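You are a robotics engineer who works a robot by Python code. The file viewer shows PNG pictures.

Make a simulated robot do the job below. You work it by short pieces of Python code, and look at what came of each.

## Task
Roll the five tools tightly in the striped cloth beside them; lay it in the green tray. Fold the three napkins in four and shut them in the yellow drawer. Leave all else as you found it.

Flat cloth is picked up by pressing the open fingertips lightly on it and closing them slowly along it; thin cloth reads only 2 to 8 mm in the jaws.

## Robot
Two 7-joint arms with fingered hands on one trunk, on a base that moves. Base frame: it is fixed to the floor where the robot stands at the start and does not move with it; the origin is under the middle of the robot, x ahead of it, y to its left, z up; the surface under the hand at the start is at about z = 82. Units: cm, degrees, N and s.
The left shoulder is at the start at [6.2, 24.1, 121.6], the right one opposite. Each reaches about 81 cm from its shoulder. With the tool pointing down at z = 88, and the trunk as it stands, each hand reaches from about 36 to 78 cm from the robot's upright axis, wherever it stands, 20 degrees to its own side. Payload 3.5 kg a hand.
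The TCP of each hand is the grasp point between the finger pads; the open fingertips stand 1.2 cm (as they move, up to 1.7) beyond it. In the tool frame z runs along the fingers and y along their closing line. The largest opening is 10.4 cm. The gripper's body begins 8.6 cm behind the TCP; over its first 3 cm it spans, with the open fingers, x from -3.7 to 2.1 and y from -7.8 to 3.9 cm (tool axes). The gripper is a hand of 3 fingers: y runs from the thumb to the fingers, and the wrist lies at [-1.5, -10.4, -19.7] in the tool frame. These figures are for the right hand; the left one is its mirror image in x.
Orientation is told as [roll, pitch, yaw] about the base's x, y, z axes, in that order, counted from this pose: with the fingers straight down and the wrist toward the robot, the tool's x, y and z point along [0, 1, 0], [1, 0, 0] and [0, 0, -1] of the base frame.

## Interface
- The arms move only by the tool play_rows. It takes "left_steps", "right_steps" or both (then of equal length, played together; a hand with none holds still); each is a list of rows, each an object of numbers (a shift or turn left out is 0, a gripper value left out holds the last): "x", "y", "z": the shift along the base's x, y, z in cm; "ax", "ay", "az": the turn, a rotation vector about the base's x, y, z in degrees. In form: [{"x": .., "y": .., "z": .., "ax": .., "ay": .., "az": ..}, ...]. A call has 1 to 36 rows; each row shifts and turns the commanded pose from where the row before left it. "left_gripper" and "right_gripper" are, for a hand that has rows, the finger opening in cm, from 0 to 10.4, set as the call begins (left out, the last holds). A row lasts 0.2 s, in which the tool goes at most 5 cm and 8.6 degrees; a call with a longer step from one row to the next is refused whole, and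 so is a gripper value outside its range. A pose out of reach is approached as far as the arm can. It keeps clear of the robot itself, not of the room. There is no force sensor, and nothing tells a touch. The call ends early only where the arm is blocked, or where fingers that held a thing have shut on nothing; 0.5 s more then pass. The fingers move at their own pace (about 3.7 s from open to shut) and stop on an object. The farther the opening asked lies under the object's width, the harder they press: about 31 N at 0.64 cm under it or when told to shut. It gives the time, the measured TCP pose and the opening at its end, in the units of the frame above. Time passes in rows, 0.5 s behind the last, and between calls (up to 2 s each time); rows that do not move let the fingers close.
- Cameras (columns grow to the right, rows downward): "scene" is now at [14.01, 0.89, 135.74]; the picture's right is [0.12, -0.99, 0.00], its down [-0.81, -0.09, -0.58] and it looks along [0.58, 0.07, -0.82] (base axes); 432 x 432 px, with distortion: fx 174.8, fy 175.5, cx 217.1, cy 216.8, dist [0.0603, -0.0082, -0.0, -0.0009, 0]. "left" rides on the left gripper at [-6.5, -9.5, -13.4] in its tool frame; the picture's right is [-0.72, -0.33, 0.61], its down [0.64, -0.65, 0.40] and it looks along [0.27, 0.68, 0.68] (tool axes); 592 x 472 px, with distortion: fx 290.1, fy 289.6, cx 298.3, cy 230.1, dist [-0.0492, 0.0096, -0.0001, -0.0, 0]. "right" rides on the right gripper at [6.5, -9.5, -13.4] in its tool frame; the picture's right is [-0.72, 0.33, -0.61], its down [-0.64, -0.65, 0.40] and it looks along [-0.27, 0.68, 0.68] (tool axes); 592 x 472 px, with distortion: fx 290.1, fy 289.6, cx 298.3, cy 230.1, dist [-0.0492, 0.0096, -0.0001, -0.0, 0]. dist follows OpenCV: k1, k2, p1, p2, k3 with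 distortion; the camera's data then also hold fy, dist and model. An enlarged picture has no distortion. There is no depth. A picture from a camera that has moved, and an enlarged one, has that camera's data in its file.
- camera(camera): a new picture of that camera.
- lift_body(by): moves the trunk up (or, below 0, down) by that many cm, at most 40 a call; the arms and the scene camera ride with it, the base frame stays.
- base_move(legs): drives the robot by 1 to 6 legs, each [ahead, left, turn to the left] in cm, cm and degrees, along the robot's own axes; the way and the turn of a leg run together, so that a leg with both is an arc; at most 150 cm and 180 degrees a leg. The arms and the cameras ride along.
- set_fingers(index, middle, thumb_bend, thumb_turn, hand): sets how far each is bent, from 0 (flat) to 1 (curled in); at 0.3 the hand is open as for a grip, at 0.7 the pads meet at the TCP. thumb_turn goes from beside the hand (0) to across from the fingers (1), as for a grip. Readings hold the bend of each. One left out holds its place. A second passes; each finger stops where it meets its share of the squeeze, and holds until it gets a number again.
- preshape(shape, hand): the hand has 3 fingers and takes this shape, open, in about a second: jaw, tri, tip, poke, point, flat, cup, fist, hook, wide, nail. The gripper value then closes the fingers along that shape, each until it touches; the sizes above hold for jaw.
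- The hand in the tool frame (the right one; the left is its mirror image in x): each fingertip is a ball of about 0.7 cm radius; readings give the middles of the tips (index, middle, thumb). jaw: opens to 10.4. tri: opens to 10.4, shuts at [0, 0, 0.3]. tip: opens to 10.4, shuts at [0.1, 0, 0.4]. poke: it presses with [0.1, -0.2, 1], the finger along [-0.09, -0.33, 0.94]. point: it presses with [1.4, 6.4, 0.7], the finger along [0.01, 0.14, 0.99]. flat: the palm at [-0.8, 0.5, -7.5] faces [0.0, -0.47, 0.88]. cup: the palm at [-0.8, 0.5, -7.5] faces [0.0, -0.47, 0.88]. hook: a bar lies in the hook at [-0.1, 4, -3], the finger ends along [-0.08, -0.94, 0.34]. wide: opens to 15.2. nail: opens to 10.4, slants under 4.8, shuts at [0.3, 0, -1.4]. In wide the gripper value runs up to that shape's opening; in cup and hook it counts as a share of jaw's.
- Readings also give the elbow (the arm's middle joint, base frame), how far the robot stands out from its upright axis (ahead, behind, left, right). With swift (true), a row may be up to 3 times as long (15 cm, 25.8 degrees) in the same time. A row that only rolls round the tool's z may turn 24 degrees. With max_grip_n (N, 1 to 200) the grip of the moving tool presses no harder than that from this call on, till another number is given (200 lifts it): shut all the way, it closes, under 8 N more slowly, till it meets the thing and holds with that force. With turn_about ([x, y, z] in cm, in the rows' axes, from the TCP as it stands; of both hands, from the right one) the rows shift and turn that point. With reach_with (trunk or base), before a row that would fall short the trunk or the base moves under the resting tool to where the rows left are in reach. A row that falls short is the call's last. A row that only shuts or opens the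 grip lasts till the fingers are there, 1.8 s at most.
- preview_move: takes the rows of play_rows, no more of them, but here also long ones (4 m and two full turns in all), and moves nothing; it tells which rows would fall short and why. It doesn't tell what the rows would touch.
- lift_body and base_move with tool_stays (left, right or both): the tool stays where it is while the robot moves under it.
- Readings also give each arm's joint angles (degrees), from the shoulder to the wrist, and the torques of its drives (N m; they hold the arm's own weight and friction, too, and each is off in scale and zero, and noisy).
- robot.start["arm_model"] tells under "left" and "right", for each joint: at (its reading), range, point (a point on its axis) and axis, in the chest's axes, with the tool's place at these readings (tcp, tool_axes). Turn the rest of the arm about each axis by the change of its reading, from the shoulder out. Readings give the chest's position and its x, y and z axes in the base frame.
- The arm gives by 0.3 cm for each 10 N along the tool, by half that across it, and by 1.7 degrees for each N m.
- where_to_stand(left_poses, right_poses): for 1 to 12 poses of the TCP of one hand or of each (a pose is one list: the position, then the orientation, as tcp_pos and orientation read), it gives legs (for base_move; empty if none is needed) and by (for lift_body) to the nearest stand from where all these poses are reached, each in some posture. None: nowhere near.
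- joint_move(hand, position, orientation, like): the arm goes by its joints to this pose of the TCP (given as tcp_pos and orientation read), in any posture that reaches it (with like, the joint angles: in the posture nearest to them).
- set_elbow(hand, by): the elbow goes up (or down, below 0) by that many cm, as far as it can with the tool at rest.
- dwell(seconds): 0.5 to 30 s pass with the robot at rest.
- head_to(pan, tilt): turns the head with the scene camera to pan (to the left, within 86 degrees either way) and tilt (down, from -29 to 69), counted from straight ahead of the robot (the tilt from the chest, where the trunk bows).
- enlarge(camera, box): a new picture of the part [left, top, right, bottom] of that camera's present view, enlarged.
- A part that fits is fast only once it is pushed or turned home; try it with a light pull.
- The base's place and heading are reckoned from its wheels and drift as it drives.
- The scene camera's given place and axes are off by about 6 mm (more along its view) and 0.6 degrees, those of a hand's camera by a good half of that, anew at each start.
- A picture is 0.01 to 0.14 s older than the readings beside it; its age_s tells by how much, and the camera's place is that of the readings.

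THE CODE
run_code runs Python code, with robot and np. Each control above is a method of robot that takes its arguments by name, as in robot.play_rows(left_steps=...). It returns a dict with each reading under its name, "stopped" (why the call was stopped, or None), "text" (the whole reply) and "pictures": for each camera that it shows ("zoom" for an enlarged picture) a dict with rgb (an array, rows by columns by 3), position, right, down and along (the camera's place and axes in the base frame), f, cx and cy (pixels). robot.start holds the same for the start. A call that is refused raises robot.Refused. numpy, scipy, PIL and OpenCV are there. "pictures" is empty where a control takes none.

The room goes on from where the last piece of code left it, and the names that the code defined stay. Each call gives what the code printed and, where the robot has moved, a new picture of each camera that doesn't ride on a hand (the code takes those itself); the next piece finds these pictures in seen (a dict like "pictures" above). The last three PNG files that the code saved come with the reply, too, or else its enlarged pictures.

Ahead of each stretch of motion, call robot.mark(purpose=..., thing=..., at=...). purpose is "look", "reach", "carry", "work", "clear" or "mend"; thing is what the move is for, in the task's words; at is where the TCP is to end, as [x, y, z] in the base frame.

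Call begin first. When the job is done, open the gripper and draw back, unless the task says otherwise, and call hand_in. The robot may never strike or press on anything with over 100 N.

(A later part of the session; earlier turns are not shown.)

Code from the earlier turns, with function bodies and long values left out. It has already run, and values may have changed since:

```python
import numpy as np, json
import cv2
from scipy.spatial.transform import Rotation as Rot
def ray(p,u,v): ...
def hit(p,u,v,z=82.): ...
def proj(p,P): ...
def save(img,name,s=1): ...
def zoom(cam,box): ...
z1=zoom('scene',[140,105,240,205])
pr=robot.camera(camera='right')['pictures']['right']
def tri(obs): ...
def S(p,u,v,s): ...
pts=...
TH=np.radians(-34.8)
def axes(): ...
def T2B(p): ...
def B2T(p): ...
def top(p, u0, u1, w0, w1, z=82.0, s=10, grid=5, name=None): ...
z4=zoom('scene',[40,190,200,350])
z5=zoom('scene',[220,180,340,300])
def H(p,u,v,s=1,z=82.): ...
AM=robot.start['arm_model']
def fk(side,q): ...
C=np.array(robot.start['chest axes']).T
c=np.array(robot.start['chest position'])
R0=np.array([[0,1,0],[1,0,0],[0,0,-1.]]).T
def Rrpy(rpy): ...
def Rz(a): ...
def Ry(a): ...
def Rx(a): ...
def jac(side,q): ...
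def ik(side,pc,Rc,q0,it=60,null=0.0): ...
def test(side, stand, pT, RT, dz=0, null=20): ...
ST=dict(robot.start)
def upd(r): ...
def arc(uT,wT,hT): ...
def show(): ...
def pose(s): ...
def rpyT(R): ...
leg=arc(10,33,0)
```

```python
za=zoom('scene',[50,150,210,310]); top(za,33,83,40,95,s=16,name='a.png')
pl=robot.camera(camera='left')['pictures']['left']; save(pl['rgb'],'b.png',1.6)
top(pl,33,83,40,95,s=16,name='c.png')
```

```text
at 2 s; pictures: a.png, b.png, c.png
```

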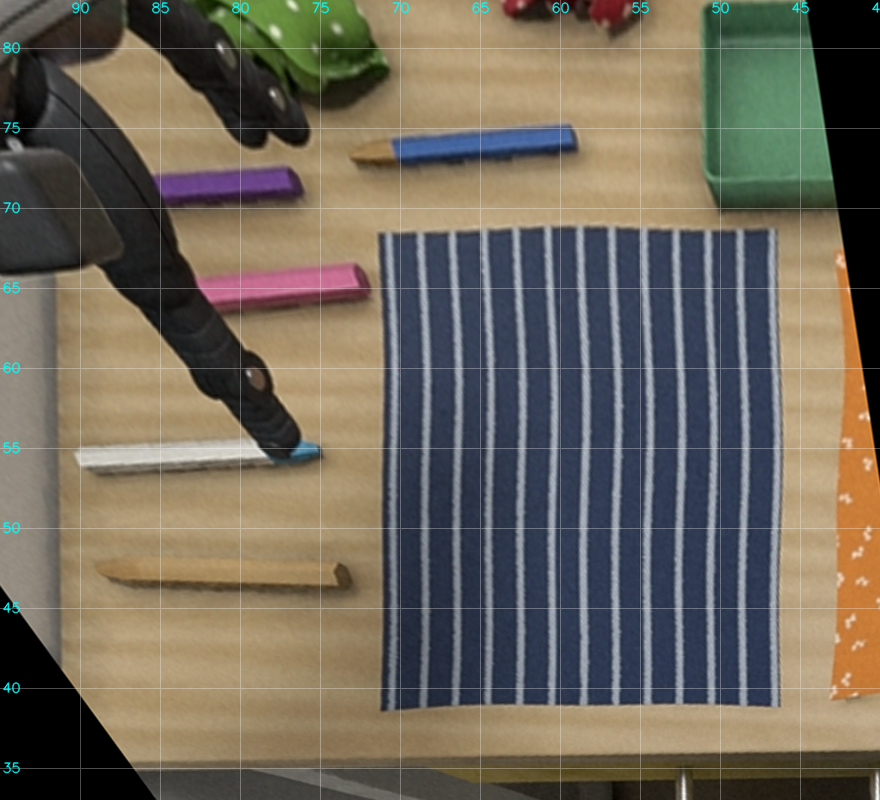

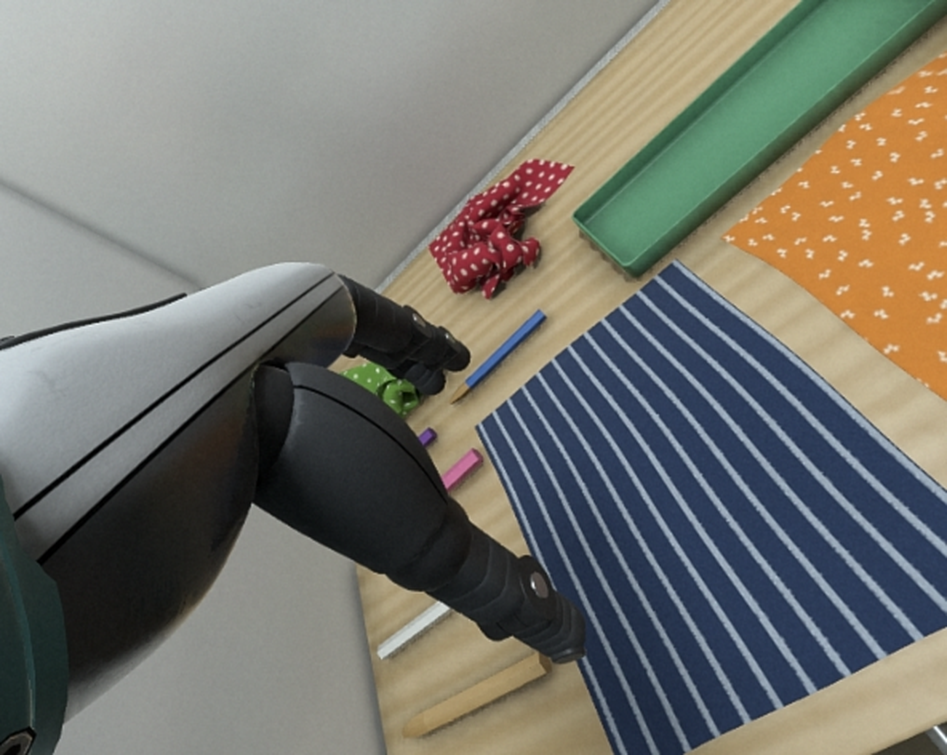

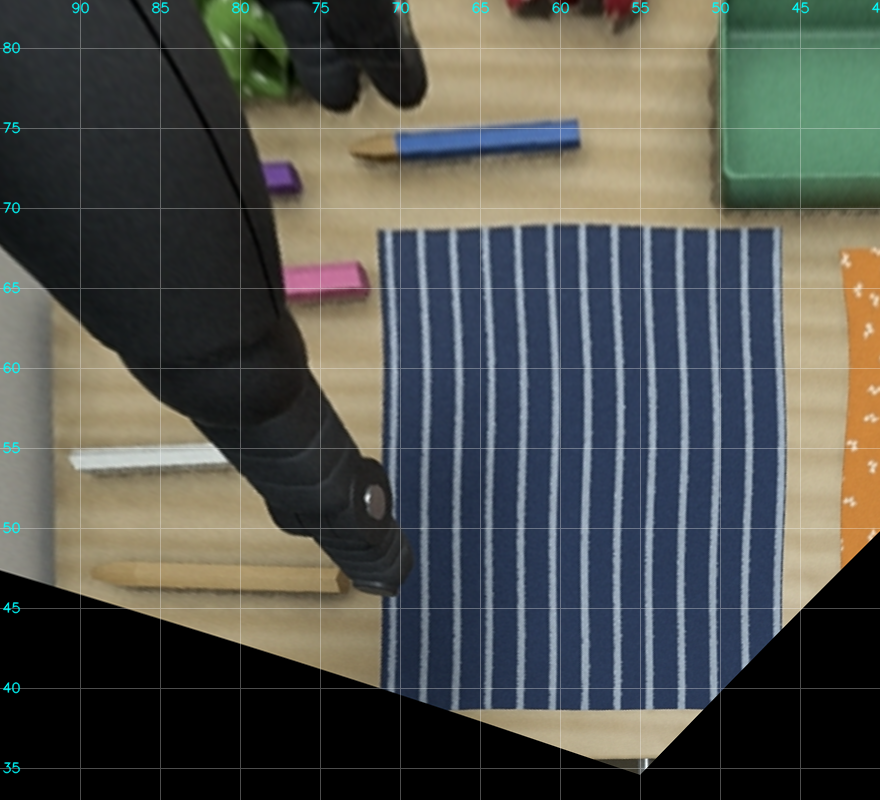

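```python
from scipy.spatial.transform import Slerp
CMD={s:pose(s) for s in('left','right')}
def sync(*ss):
    for s in ss or ('left','right'): CMD[s]=pose(s)
def asR(o,prev):
    if o is None: return prev
    o=np.array(o,float)
    return o if o.shape==(3,3) else Rrpy(o)
def dense(side,wps,blend):
    p0,Rp=CMD[side]; P=[np.array(p0,float)];Rs=[Rp]
    for w in wps:
        P.append(np.array(w[0],float)); Rs.append(asR(w[1] if len(w)>1 else None,Rs[-1]))
    P=np.array(P); n=len(P)-1; sl=Slerp(np.arange(n+1),Rot.from_matrix(np.array(Rs)))
    t=np.linspace(0,n,n*60+1); X=np.stack([np.interp(t,np.arange(n+1),P[:,k]) for k in range(3)],1)
    for i in range(1,n):
        a=P[i-1]-P[i];b=P[i+1]-P[i];la=np.linalg.norm(a);lb=np.linalg.norm(b)
        if blend<=0 or la<1e-3 or lb<1e-3: continue
        fa=min(blend/la,.5);fb=min(blend/lb,.5)
        m=(t>=i-fa)&(t<=i+fb); s=np.where(t[m]<i,.5*(t[m]-i+fa)/fa,.5+.5*(t[m]-i)/fb)[:,None]
        X[m]=(1-s)**2*(P[i]+a*fa)+2*s*(1-s)*P[i]+s**2*(P[i]+b*fb)
    return t,X,sl
def plan(W,v=4.0,rv=7.0,blend=4.0,acc=1.6,v_end=None,minrows=0):
    # W: {side:[(pos,ori),..]} in table axes, same count for both hands
    D={s:dense(s,w,blend) for s,w in W.items()}
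    t=list(D.values())[0][0]; ds=np.zeros(len(t)-1)
    for s,(t_,X,sl) in D.items():
        Rr=sl(t_); ang=np.degrees((Rr[1:]*Rr[:-1].inv()).magnitude())
        ds=np.maximum(ds,np.maximum(np.linalg.norm(np.diff(X,axis=0),axis=1),ang*v/rv))
    ds=np.maximum(ds,1e-6); Sx=np.r_[0,np.cumsum(ds)]; L=Sx[-1]; sm=(Sx[1:]+Sx[:-1])/2
    ae=acc if v_end is None else v_end
    vel=np.minimum(v,np.minimum(np.sqrt(2*acc*sm),np.sqrt(2*ae*(L-sm))))+1e-3
    T=np.r_[0,np.cumsum(ds/vel)]; N=max(1,int(np.ceil(T[-1])),minrows)
    tt=np.interp(np.linspace(0,T[-1],N+1),T,t); out={}
    for s,(t_,X,sl) in D.items():
        Xs=np.stack([np.interp(tt,t_,X[:,k]) for k in range(3)],1); out[s]=(Xs,sl(np.clip(tt,0,t_[-1])))
    return out
def rows_of(Xs,Rr):
    d=T2B(np.diff(Xs,axis=0)); rv=T2B(np.degrees((Rr[1:]*Rr[:-1].inv()).as_rotvec()))
    return [dict(zip(('x','y','z','ax','ay','az'),map(float,np.r_[a,b]))) for a,b in zip(d,rv)]
def go(left=None,right=None,lg=None,rg=None,hold=0,grip=None,prev=False,quiet=False,**kw):
    W={s:w for s,w in(('left',left),('right',right)) if w}
    pl_=plan(W,**kw); R_={s:rows_of(*pl_[s])+[{'x':0.}]*hold for s in W}
    N=len(list(R_.values())[0])
    if prev:
        if N>36: R_={s:rows_of(pl_[s][0][np.linspace(0,len(pl_[s][0])-1,36).round().astype(int)],pl_[s][1][np.linspace(0,len(pl_[s][0])-1,36).round().astype(int)]) for s in W}
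        r=robot.preview_move(**{s+'_steps':R_[s] for s in W}); print(N,'rows:',r['text']); return r
    for i in range(0,N,36):
        a={s+'_steps':R_[s][i:i+36] for s in W}
        if i==0:
            if lg is not None: a['left_gripper']=lg
            if rg is not None: a['right_gripper']=rg
            if grip is not None: a['max_grip_n']=grip
        r=upd(robot.play_rows(**a))
        if r['stopped']:
            print('STOPPED',r['text']); sync(*W); show(); raise RuntimeError('stopped')
    for s in W: CMD[s]=(pl_[s][0][-1].copy(),pl_[s][1][-1].as_matrix())
    if not quiet: show()
    return r
def fingers(lg=None,rg=None,n=1,grip=None):
    a={}
    if lg is not None: a['left_gripper']=lg;a['left_steps']=[{'x':0.}]*n
    if rg is not None: a['right_gripper']=rg;a['right_steps']=[{'x':0.}]*n
    if grip is not None: a['max_grip_n']=grip
    r=upd(robot.play_rows(**a))
    if r['stopped']: print('STOPPED',r['stopped'])
    return r
def tips(s):
    p,R=pose(s); return (R@np.array(ST[s+'_fingertips']).T).T+p
def mark(purpose,thing,pT): robot.mark(purpose=purpose,thing=thing,at=T2B(pT).round(1).tolist())
def cam(n): return robot.camera(camera=n)['pictures'][n]
def box_for(p,PT,m=6):
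    uv=proj(p,T2B(np.array(PT,float))); lo=uv.min(0)-m;hi=uv.max(0)+m; cc=(lo+hi)/2; h=(hi-lo).max()/2
    Hh,Ww=p['rgb'].shape[:2]; hx=h*Ww/Hh if Ww>Hh else h
    hx=min(hx,Ww/2);h=min(h,Hh/2)
    cc=np.clip(cc,[hx,h],[Ww-hx,Hh-h])
    return [int(cc[0]-hx),int(cc[1]-h),int(cc[0]+hx),int(cc[1]+h)]
def zoomT(n,u0,u1,w0,w1,z=82.,z1=None):
    p=cam(n); return zoom(n,box_for(p,[(u,w,zz) for u in(u0,u1) for w in(w0,w1) for zz in (z,z if z1 is None else z1)]))
zb=zoomT('scene',44,78,55,92); 
a=top(zb,43,78,55,93,z=82.8,s=20,grid=2); b=top(pl,43,78,55,93,z=82.8,s=20,grid=2); c_=top(z1,43,78,55,93,z=82.8,s=20,grid=2)
save(a,'a.png');save(b,'b.png');save(c_,'c.png')
```

```text
at 2 s; pictures: a.png, b.png, c.png
```

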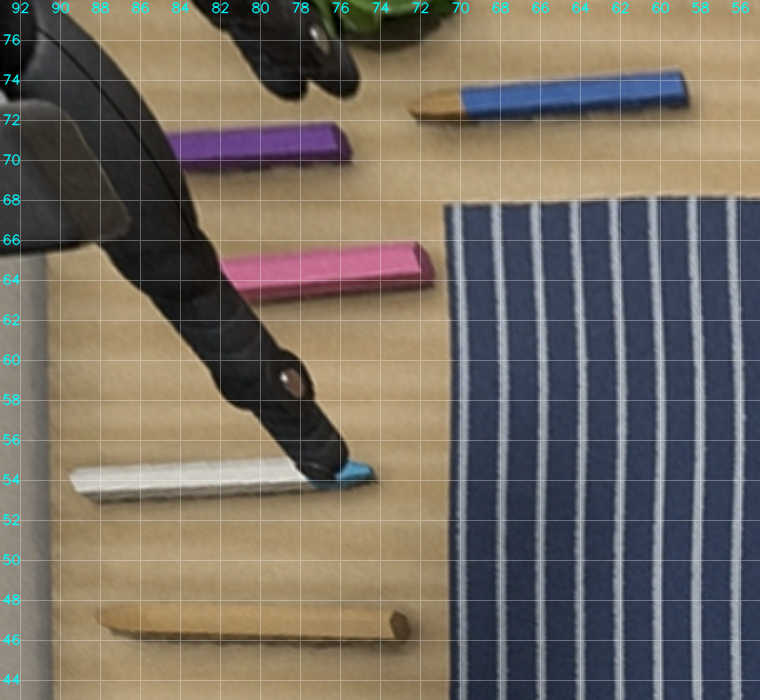

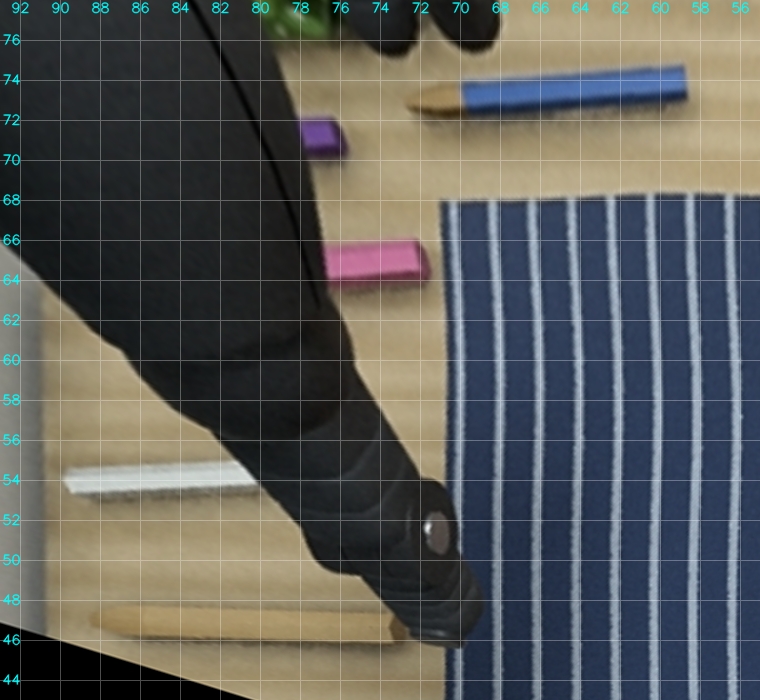

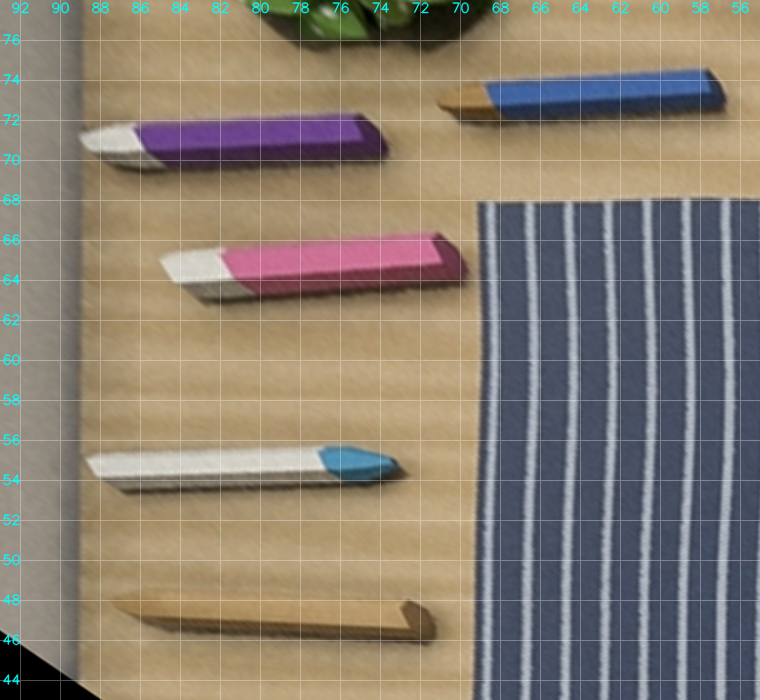

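```python
for p in [(64.4,78,83.5),(70.7,81.3,83.5),(73.1,65,83.5),(46.8,79.5,83.5),(56,58.5,84)]:
    go(left=[(p,(0,0,2))],prev=True)
mark('reach','pink tool',(64.4,78,87))
go(left=[((62,75,93),(0,0,3)),((64.4,78,87),(0,0,3.5))],lg=4.2)
print(tips('left').round(2))
pl=cam('left');save(pl['rgb'],'a.png',1.5);top(pl,55,75,66,90,z=82.8,s=30,grid=2,name='b.png')
```

```text
10 rows: every row is in reach
left fingertips at the last pose, as now bent (base frame): [[102.0, 23.6, 83.2], [103.0, 25.0, 83.1], [92.5, 30.5, 83.3]]
12 rows: every row is in reach
left fingertips at the last pose, as now bent (base frame): [[109.0, 22.7, 83.2], [110.0, 24.1, 83.1], [99.5, 29.6, 83.3]]
10 rows: every row is in reach
left fingertips at the last pose, as now bent (base frame): [[101.7, 8.0, 83.2], [102.7, 9.4, 83.1], [92.2, 14.9, 83.3]]
10 rows: every row is in reach
left fingertips at the last pose, as now bent (base frame): [[88.4, 34.9, 83.2], [89.4, 36.3, 83.1], [78.9, 41.8, 83.3]]
8 rows: every row is in reach
left fingertips at the last pose, as now bent (base frame): [[84.0, 12.4, 83.7], [85.0, 13.8, 83.6], [74.4, 19.3, 83.8]]
t 4.8 stop None | base [10.2 33.2] 1.2 out [62.0, 24.0, 53.0, 46.0] chest [ 14.2  33.3 121.8]
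  left [64.47 78.04 86.96] [-0.2 -0.1  3.1] w 4.21 [0.54, 0.53, 0.53, 1.0] elb [ 26.  80. 104.] q [ 30.  48. -15.  86.  45. -63.  10.]
  right [ 64.22  18.97 104.09] [0.  0.1 1.2] w 10.36 [0.3, 0.3, 0.3, 0.97] elb [ 42.  -5. 112.] q [ 71.  33. -52. 110.  42. -99.  55.]
[[67.29 77.64 86.56]
 [67.22 79.3  86.58]
 [61.63 77.87 86.66]]
at 5 s; pictures: scene, a.png, b.png
```

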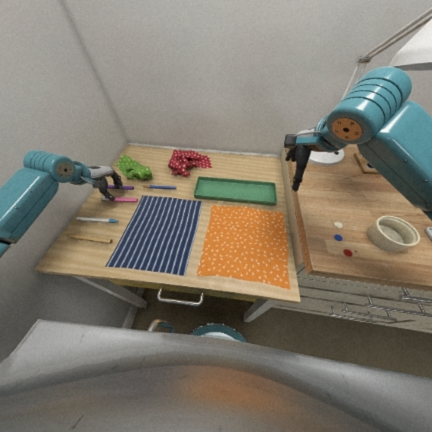

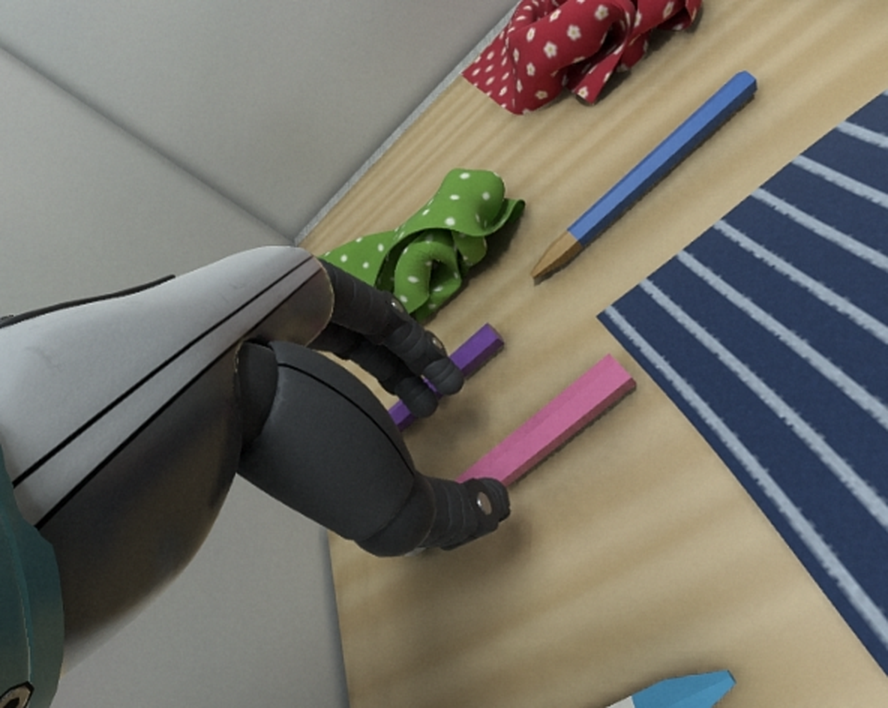

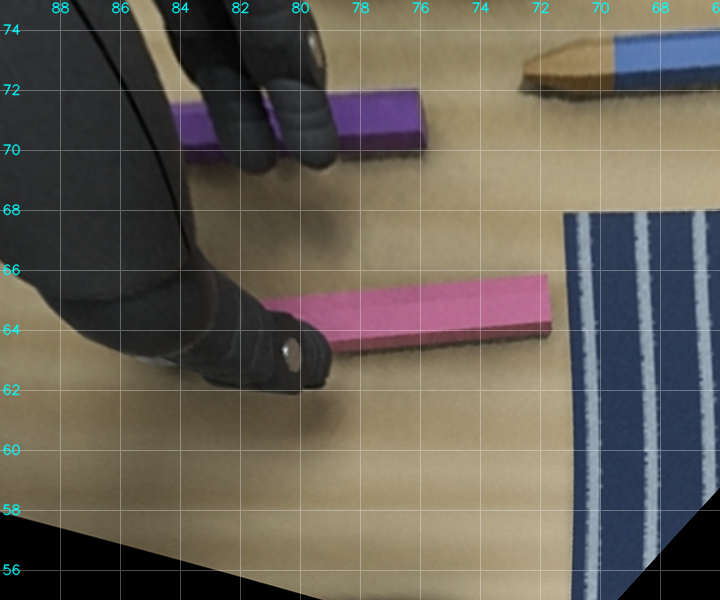

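```python
mark('reach','pink tool',(64.4,78,83.3))
go(left=[((64.4,78,83.3),(0,0,3.8))],lg=3.2,v=2,acc=.8,quiet=True)
print(pose('left')[0].round(2),ST['left_joint torques'],tips('left').round(2))
fingers(lg=0,grip=8);show();print(tips('left').round(2),ST['left_joint torques'])
pl=cam('left');save(zoom('left',[200,200,450,400])['rgb'],'a.png',1.5)
```

```text
[64.45 78.02 83.29] [8.42, 6.83, 4.3, 4.2, -0.07, 0.59, 0.12] [[66.76 77.52 82.89]
 [66.63 79.27 82.97]
 [62.11 77.84 82.94]]
t 7.8 stop None | base [10.2 33.2] 1.2 out [62.0, 24.0, 52.0, 46.0] chest [ 14.3  33.3 121.8]
  left [64.44 78.02 83.28] [-0.2 -0.1  3.7] w 1.07 [0.65, 0.65, 0.65, 1.0] elb [ 26.  79. 103.] q [ 29.  46. -16.  82.  43. -58.   9.]
  right [ 64.22  18.97 104.08] [0.  0.1 1.2] w 10.36 [0.3, 0.3, 0.3, 0.97] elb [ 42.  -5. 112.] q [ 71.  33. -52. 110.  42. -99.  55.]
[[65.79 77.49 82.75]
 [65.7  79.3  82.84]
 [63.03 77.94 83.04]] [8.58, 6.79, 4.18, 3.82, 0.0, 0.47, 0.05]
at 8 s; pictures: scene, a.png
```

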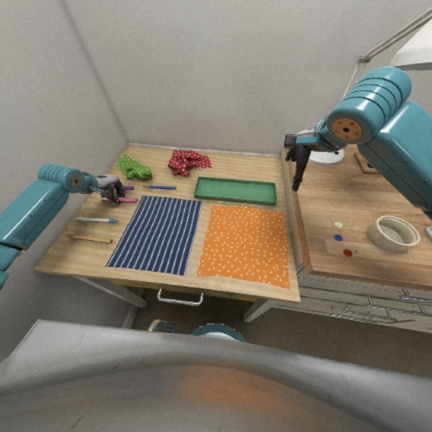

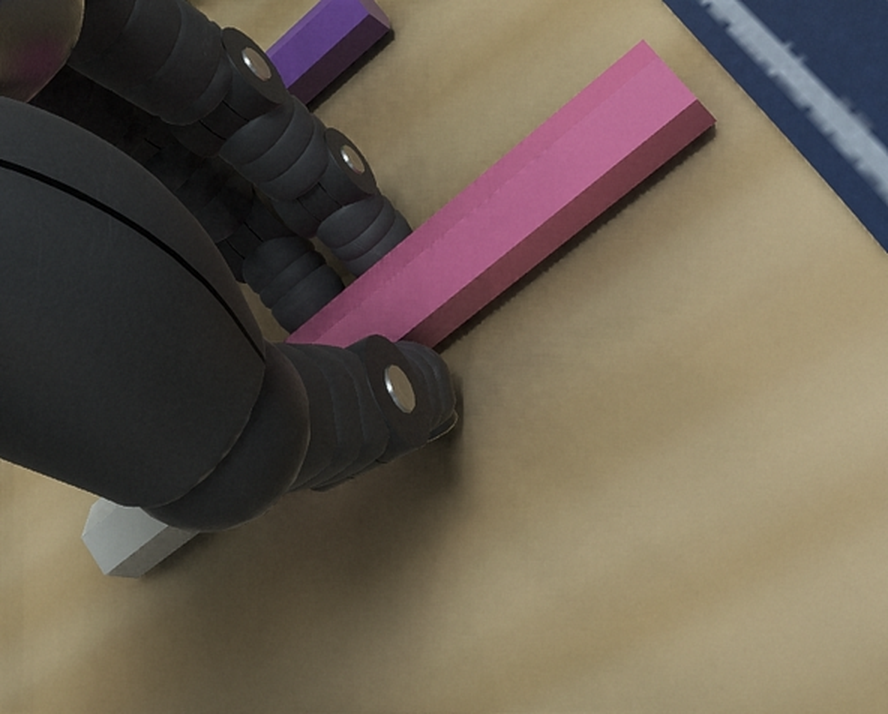

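```python
mark('carry','pink tool',(57.8,58.2,83.45))
go(left=[((64.4,77.5,88),(0,0,3)),((57.8,58.6,88),(0,0,0.3)),((57.8,58.2,83.45),(0,0,0.3))],v=4,acc=1.2,v_end=.5,blend=3.5)
print(tips('left').round(2),ST['left_joint torques'])
pl=cam('left');save(pl['rgb'],'a.png',1.5);top(pl,50,72,44,74,z=82.9,s=26,grid=2,name='b.png')
```

```text
t 10.7 stop None | base [10.2 33.2] 1.2 out [62.0, 24.0, 48.0, 46.0] chest [ 14.3  33.3 121.8]
  left [57.85 58.25 83.46] [-0.3  0.   0.2] w 1.08 [0.65, 0.66, 0.65, 1.0] elb [24. 74. 98.] q [ 21.  36. -27. 113.  19. -75.  35.]
  right [ 64.23  18.98 104.08] [0.  0.1 1.2] w 10.36 [0.3, 0.3, 0.3, 0.97] elb [ 42.  -5. 112.] q [ 71.  33. -52. 110.  42. -99.  55.]
[[59.13 57.66 83.02]
 [59.14 59.39 83.08]
 [56.44 58.26 83.22]] [6.92, 2.6, 3.56, 4.32, -0.36, 0.52, 0.08]
at 11 s; pictures: scene, a.png, b.png
```

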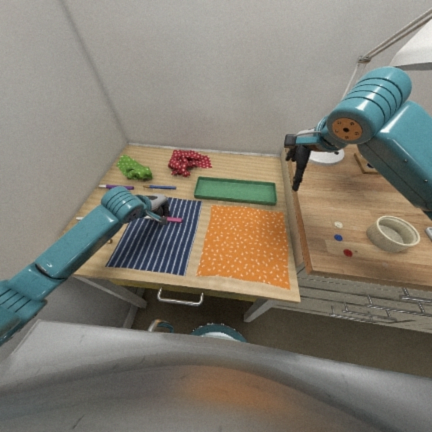

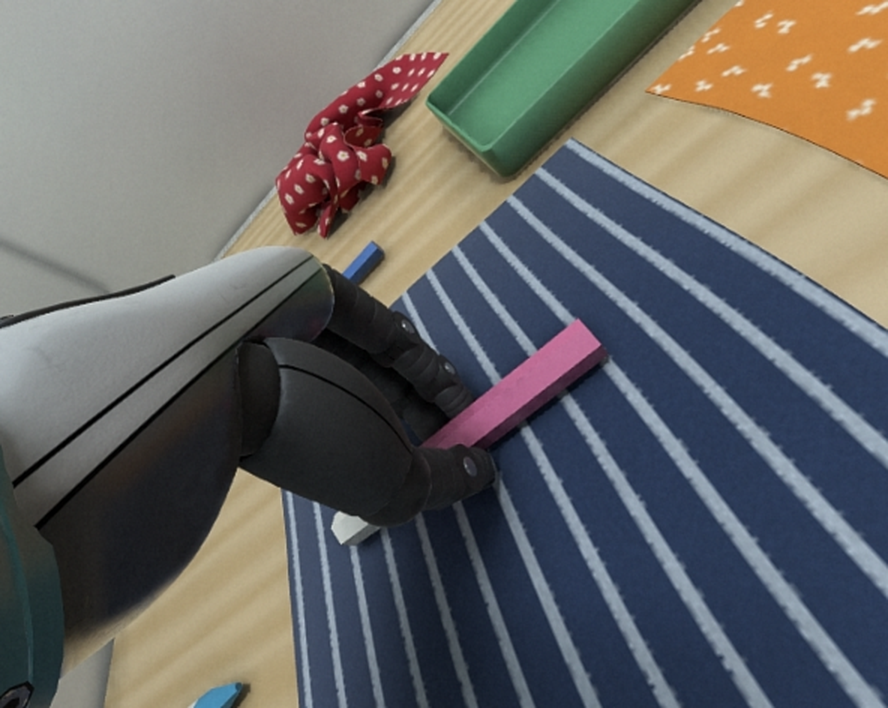

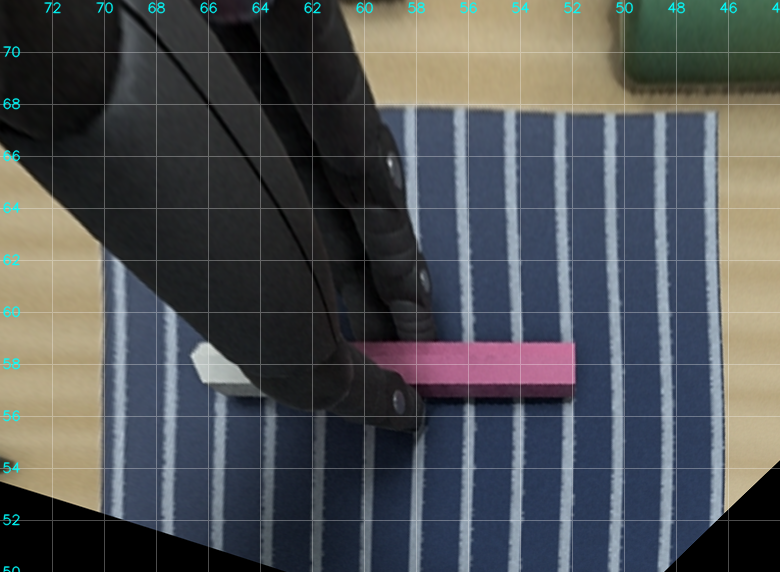

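```python
mark('clear','pink tool',(57.8,58.2,88))
fingers(lg=2.6)
mark('reach','wooden tool',(46.9,79.3,83.3))
go(left=[((57.8,58.4,88.5),None),((49.5,74,88.5),(0,0,-1))],lg=3.2,blend=3.5)
pl=cam('left');save(pl['rgb'],'a.png',1.5);top(pl,42,64,50,90,z=82.8,s=22,grid=2,name='b.png')
```

```text
t 14.2 stop None | base [10.2 33.2] 1.2 out [62.0, 24.0, 59.0, 46.0] chest [ 14.3  33.3 121.8]
  left [49.6  74.03 88.51] [ 0.  -0.1 -0.8] w 3.14 [0.58, 0.58, 0.59, 1.0] elb [ 13.  85. 108.] q [-17.  63.  12. 124.  46. -58.  27.]
  right [ 64.22  18.96 104.07] [0.  0.1 1.2] w 10.36 [0.3, 0.3, 0.3, 0.97] elb [ 42.  -5. 112.] q [ 71.  33. -52. 110.  42. -99.  55.]
at 14 s; pictures: scene, a.png, b.png
```

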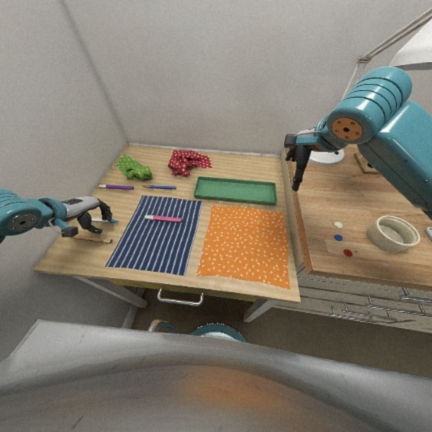

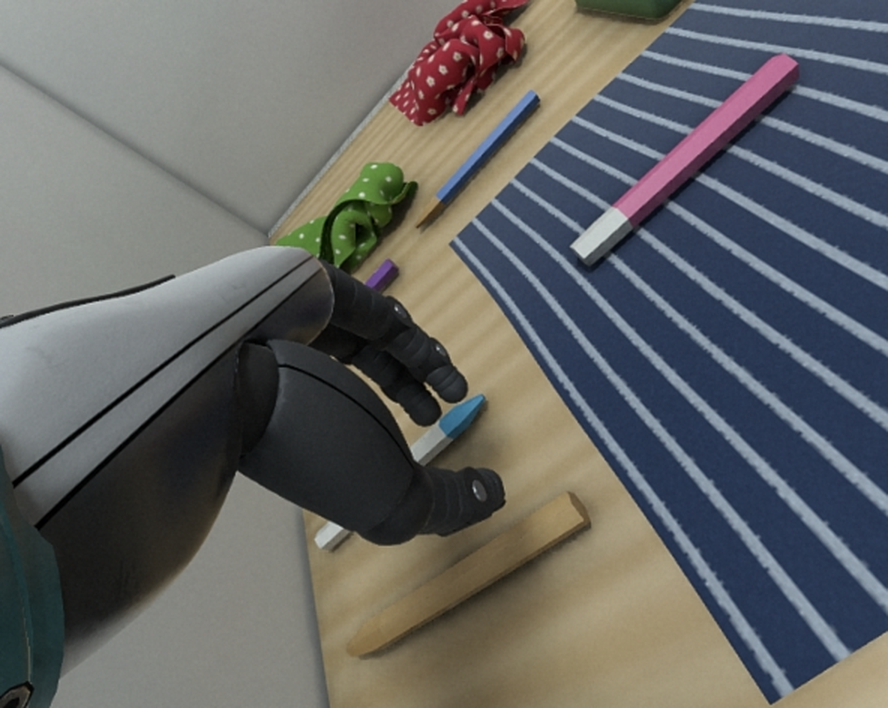

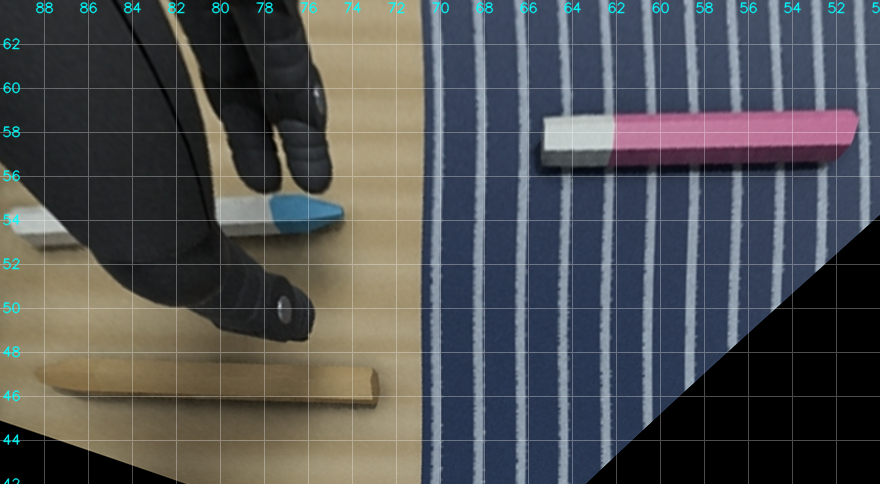

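```python
print(ST['left_joint torques'])
upd(robot.set_elbow(hand='left',by=-13));show();print(ST['left_joint torques'],ST['text'][:300])
```

```text
[3.75, 7.67, 4.48, 2.83, -0.24, 0.41, 0.12]
t 15.5 stop None | base [10.2 33.2] 1.2 out [62.0, 24.0, 48.0, 46.0] chest [ 14.3  33.3 121.8]
  left [49.55 74.04 88.52] [ 0.  -0.2 -0.9] w 3.14 [0.58, 0.58, 0.59, 1.0] elb [14. 73. 96.] q [ -2.  29.  23. 124.  38. -84.  -3.]
  right [ 64.23  18.95 104.1 ] [0.  0.1 1.2] w 10.36 [0.3, 0.3, 0.3, 0.97] elb [ 42.  -5. 112.] q [ 71.  33. -52. 110.  42. -99.  55.]
[3.86, 5.45, 2.55, 4.17, -0.03, 0.44, 0.07] clock: 15.5
left_tcp_pos: [82.94, 32.52, 88.52]
left_orientation: [0.0, -0.2, -35.7]
left_gripper_width: 3.14
left_shape: jaw
left_bend: [0.58, 0.58, 0.59, 1.0]
left_fingertips: [[-0.51, 2.29, 0.44], [1.17, 2.38, 0.4], [-0.01, -2.37, 0.28]]
left_joint angles: [-1.8, 29.0, 23.3, 123.7, 37.8, -84.4, -
at 15 s; pictures: scene
```

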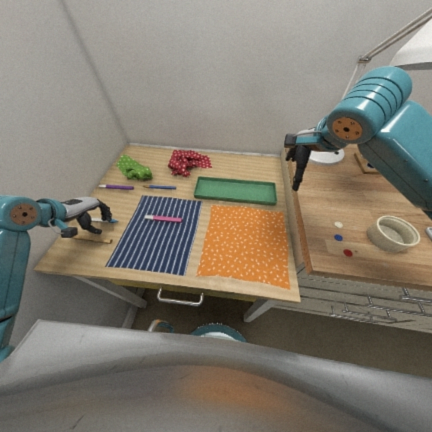

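```python
def chestT():
    return B2T(ST['chest position']), Rz(-np.degrees(TH))@np.array(ST['chest axes']).T
def follow(side,q,Ps,Rs,null=0):
    cT,CT=chestT(); E=[]
    for p,R in zip(Ps,Rs):
        q,e,P=ik(side,CT.T@(np.array(p)-cT),CT.T@R,q,it=12 if null else 30,null=null); E.append(np.r_[CT@P[3]+cT,e])
    return q,np.array(E)
def lin(a,b,n=20): return np.linspace(a,b,n)
for nl in (0,2,6):
    print(nl)
    Ps=lin((49.2,60.4,103.7),(64.4,78,87)); q,E=follow('left',AM['left']['at'],Ps,[Rrpy((0,0,2))]*20,nl); print(q.round(),E[-1].round(),'obs 30 48 -15 86 45 -63 10')
    Ps=lin((64.4,78,83.3),(57.8,58.2,83.4)); q,E=follow('left',[29,46,-16,82,43,-58,9],Ps,[Rrpy((0,0,1))]*20,nl); print(q.round(),E[-1].round(),'obs 21 36 -27 113 19 -75 35')
    Ps=lin((57.8,58.2,83.4),(49.5,74,88.5)); q,E=follow('left',[21,36,-27,113,19,-75,35],Ps,[Rrpy((0,0,0))]*20,nl); print(q.round(),E[-1].round(),'obs -17 63 12 124 46 -58 27')
```

```text
0
[ 29.  45. -10.  86.  43. -66.   5.] [ 26.  78. 103.   0.] obs 30 48 -15 86 45 -63 10
[ 20.  34. -26. 114.  17. -76.  34.] [24. 73. 97.  0.] obs 21 36 -27 113 19 -75 35
[-18.  65.  11. 124.  45. -57.  30.] [ 13.  85. 109.   0.] obs -17 63 12 124 46 -58 27
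2
[ 31.  50. -18.  86.  47. -62.  10.] [ 26.  80. 105.   0.] obs 30 48 -15 86 45 -63 10
[ 21.  36. -28. 114.  18. -76.  37.] [24. 74. 98.  0.] obs 21 36 -27 113 19 -75 35
[-20.  70.  10. 124.  45. -53.  35.] [ 13.  86. 112.   0.] obs -17 63 12 124 46 -58 27
6
[ 36.  57. -30.  86.  52. -56.  16.] [ 26.  82. 107.   0.] obs 30 48 -15 86 45 -63 10
[ 23.  39. -32. 114.  19. -74.  40.] [25. 75. 99.  0.] obs 21 36 -27 113 19 -75 35
[-29.  81.  12. 124.  43. -45.  46.] [ 15.  87. 117.   0.] obs -17 63 12 124 46 -58 27
at 15 s; pictures: none, as the robot has not moved
```

```python
def predict(left=None,right=None,q0=None,**kw):
    W={s:w for s,w in(('left',left),('right',right)) if w}; pl_=plan(W,**kw); out={}
    for s,(Xs,Rr) in pl_.items():
        q,E=follow(s,(q0 or {}).get(s,ST[s+'_joint angles']),Xs,Rr.as_matrix(),0); out[s]=(q,E)
    return out
WALL=83.5
_go=go
def mv(left=None,right=None,dry=False,**kw):
    o=predict(left,right,**{k:v for k,v in kw.items() if k in('v','rv','blend','acc','v_end')})
    for s,(q,E) in o.items():
        if dry: print(s,'q',q.round(),'elb end',E[-1,:3].round(),'max w',E[:,1].max().round(1),'min z',E[:,2].min().round(1),'err',E[:,3].max().round(1))
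        elif E[:,1].max()>WALL: raise RuntimeError('elbow near wall %.1f'%E[:,1].max())
    if dry: return _go(left,right,prev=True,**kw)
    return _go(left,right,**kw)
mark('reach','wooden tool',(46.7,79.7,83.25))
mv(left=[((46.7,79.7,87),(0,0,-1.5)),((46.7,79.7,83.25),(0,0,-1.5))],blend=2.5,v=3,acc=1.2,v_end=.6,quiet=True)
fingers(lg=0,grip=8);show();print(tips('left').round(2))
pl=cam('left');save(pl['rgb'],'a.png',1.5);top(pl,40,56,68,92,z=82.8,s=30,grid=2,name='b.png')
mv(left=[((46.9,79,88),None),((54.4,58.3,88),(0,0,.3)),((54.4,58.1,83.45),None)],dry=True)
```

```text
t 18.8 stop None | base [10.2 33.2] 1.2 out [62.0, 24.0, 52.0, 46.0] chest [ 14.3  33.3 121.8]
  left [46.72 79.79 83.27] [ 0.1 -0.2 -1.4] w 1.13 [0.65, 0.65, 0.66, 1.0] elb [10. 73. 96.] q [-10.  29.  31. 113.  45. -73. -16.]
  right [ 64.22  18.97 104.08] [0.  0.1 1.2] w 10.36 [0.3, 0.3, 0.3, 0.97] elb [ 42.  -5. 112.] q [ 71.  33. -52. 110.  42. -99.  55.]
[[48.07 79.15 82.85]
 [48.04 80.83 82.88]
 [45.39 79.8  82.94]]
left q [  7.  16.  -7. 121.   9. -82.  14.] elb end [19. 65. 93.] max w 73.9 min z 92.5 err 0.0
10 rows: every row is in reach
left fingertips at the last pose, as now bent (base frame): [[78.6, 15.4, 83.0], [79.6, 16.8, 83.0], [76.8, 17.4, 83.1]]
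at 19 s; pictures: scene, a.png, b.png
```

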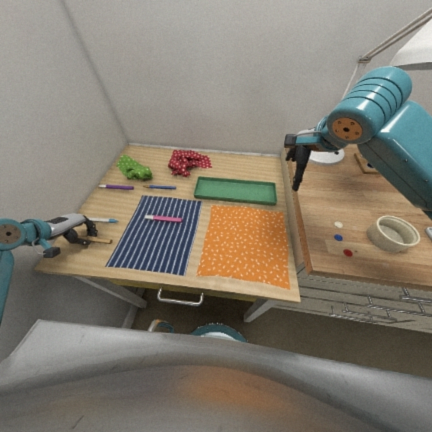

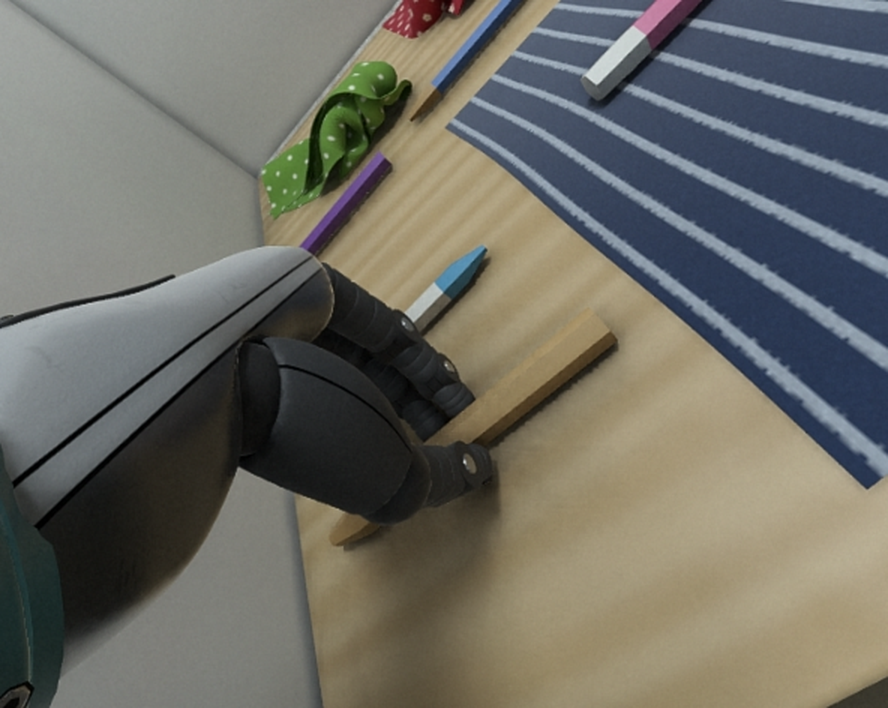

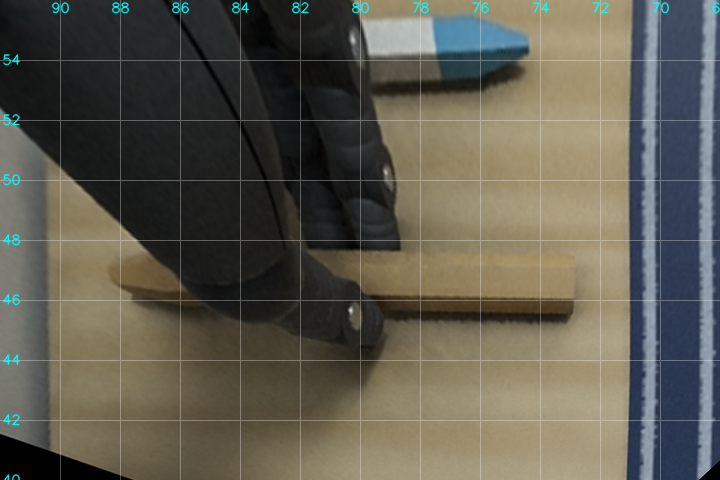

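```python
mark('carry','wooden tool',(54.3,57.8,83.45))
mv(left=[((46.9,79,88),None),((54.3,58.2,88),(0,0,.3)),((54.3,57.8,83.45),None)],blend=3.5,acc=1.2,v_end=.5,quiet=True)
mark('clear','wooden tool',(54.3,57.8,88))
fingers(lg=2.1); print(ST['left_gripper_width'])
mv(left=[((54.3,57.8,86),None)],v=2,quiet=True)
mark('reach','blue tool',(73.0,64.4,86))
mv(left=[((57,58.5,88.5),None),((73,64.4,88.5),(0,0,3.3)),((73,64.4,86.3),None)],lg=3.2,blend=3)
pl=cam('left');save(pl['rgb'],'a.png',1.5);top(pl,66,80,54,78,z=82.7,s=30,grid=2,name='b.png')
zs=zoomT('scene',50,62,48,68);top(zs,50,62,48,68,z=82.9,s=40,grid=2,name='c.png')
```

```text
1.93
t 25.7 stop None | base [10.2 33.2] 1.2 out [70.0, 24.0, 37.0, 46.0] chest [ 14.3  33.3 121.8]
  left [73.07 64.44 86.27] [-0.1 -0.1  3.1] w 3.17 [0.58, 0.58, 0.58, 1.0] elb [ 35.  65. 100.] q [ 43.  14.  -6.  74.  14. -72.   4.]
  right [ 64.22  18.97 104.08] [0.  0.1 1.2] w 10.36 [0.3, 0.3, 0.3, 0.97] elb [ 42.  -5. 112.] q [ 71.  33. -52. 110.  42. -99.  55.]
at 26 s; pictures: scene, a.png, b.png, c.png
```

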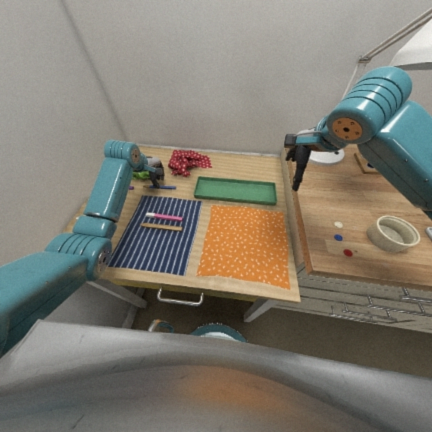

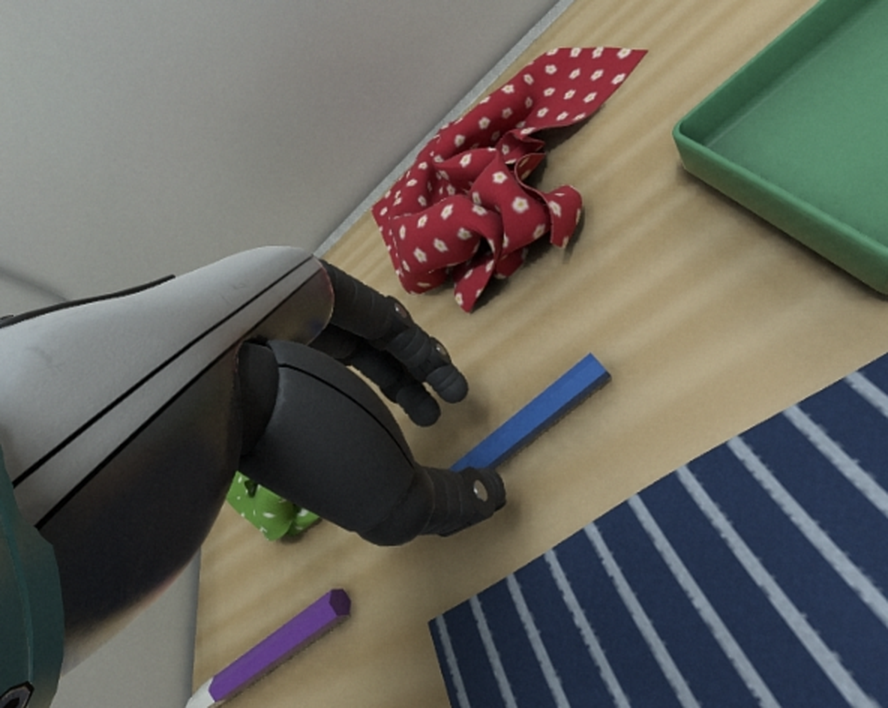

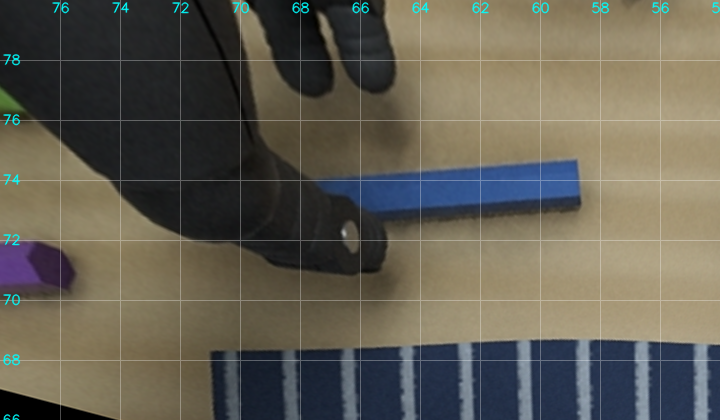

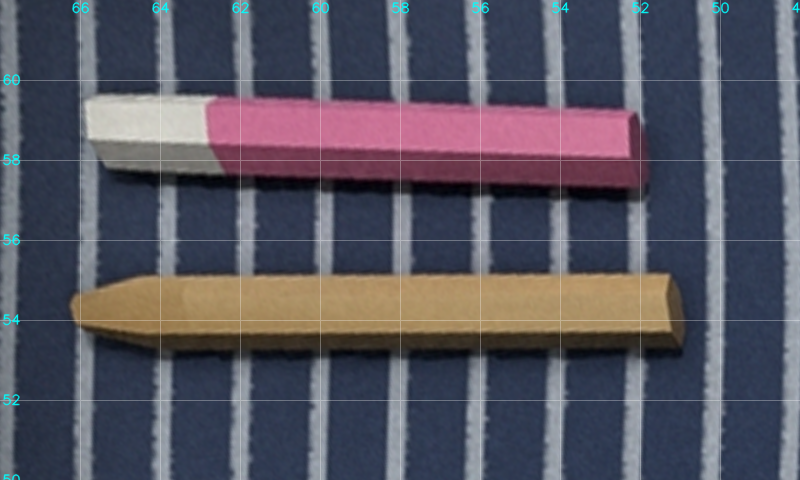

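```python
mv(left=[((73.3,64.6,83.2),(0,0,3.5))],v=2,acc=.8,quiet=True)
fingers(lg=0,grip=8);print(ST['left_gripper_width'],tips('left').round(2))
mark('carry','blue tool',(56.3,57.9,85))
mv(left=[((73,64.4,88.5),None),((56.4,58.1,88.5),(0,0,0)),((56.35,57.9,85.0),None)],blend=3.5,acc=1.2,v_end=.5)
pl=cam('left');save(zoom('left',[180,160,480,400])['rgb'],'a.png',1.5)
zs=zoomT('scene',50,62,48,68);save(zs['rgb'],'b.png',2)
```

```text
0.54 [[74.37 64.02 82.98]
 [74.27 65.76 82.86]
 [72.12 64.54 83.  ]]
t 31.7 stop None | base [10.2 33.2] 1.2 out [62.0, 24.0, 38.0, 46.0] chest [ 14.3  33.3 121.8]
  left [56.39 57.99 84.93] [0.1 0.1 0. ] w 0.48 [0.68, 0.68, 0.67, 1.0] elb [21. 65. 93.] q [ 12.  15.  -8. 118.   9. -85.  13.]
  right [ 64.22  18.97 104.09] [0.  0.1 1.2] w 10.36 [0.3, 0.3, 0.3, 0.97] elb [ 42.  -5. 112.] q [ 71.  33. -52. 110.  42. -99.  55.]
at 32 s; pictures: scene, a.png, b.png
```

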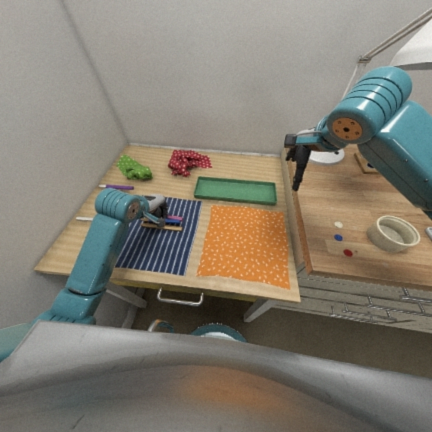

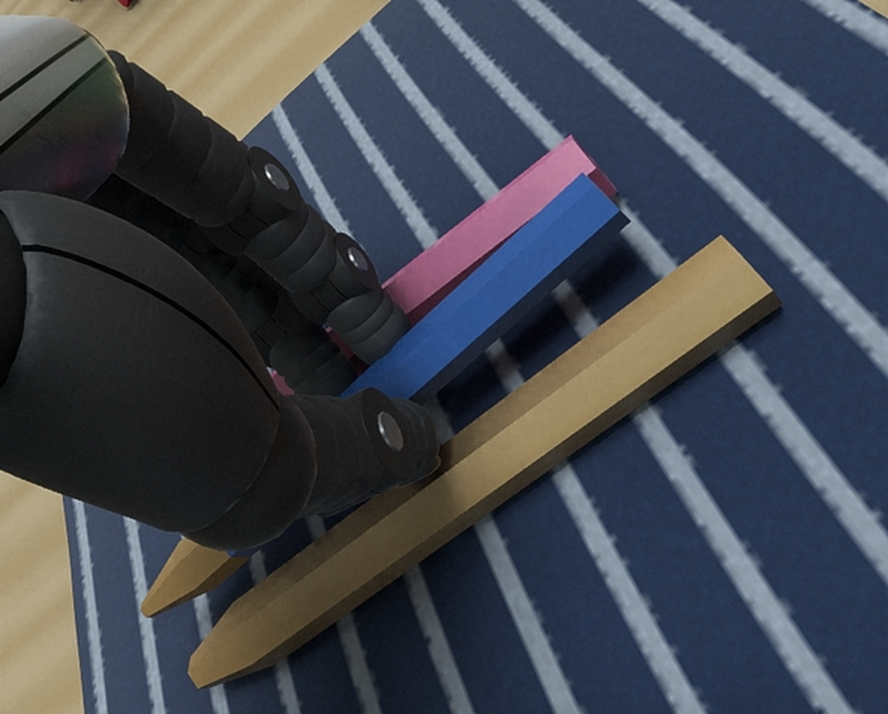

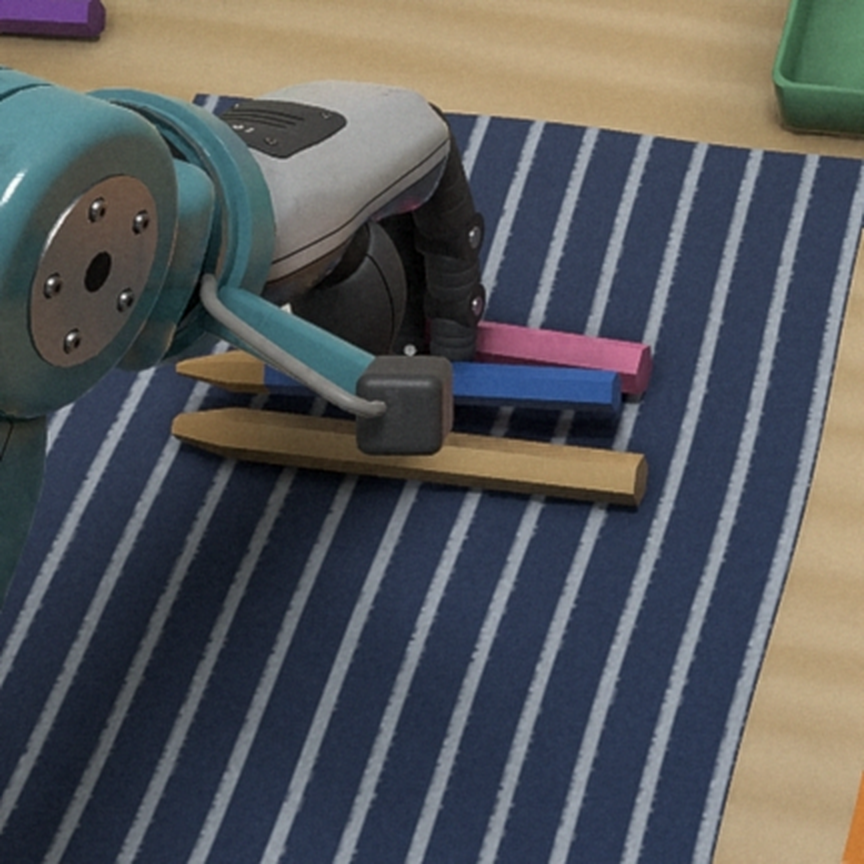

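```python
mv(left=[((56.35,57.9,84.8),(0,0,-2.5))],v=1,quiet=True)
fingers(lg=1.6)
mark('work','the tools on the striped cloth',(56.35,58.2,83.5))
mv(left=[((56.35,58.2,85.8),(0,0,0))],lg=7.8,v=1,hold=6,quiet=True)
print(ST['left_gripper_width'])
pl=cam('left');top(pl,50,62,48,68,z=82.9,s=40,grid=2,name='a.png')
```

```text
8.14
at 35 s; pictures: scene, a.png
```

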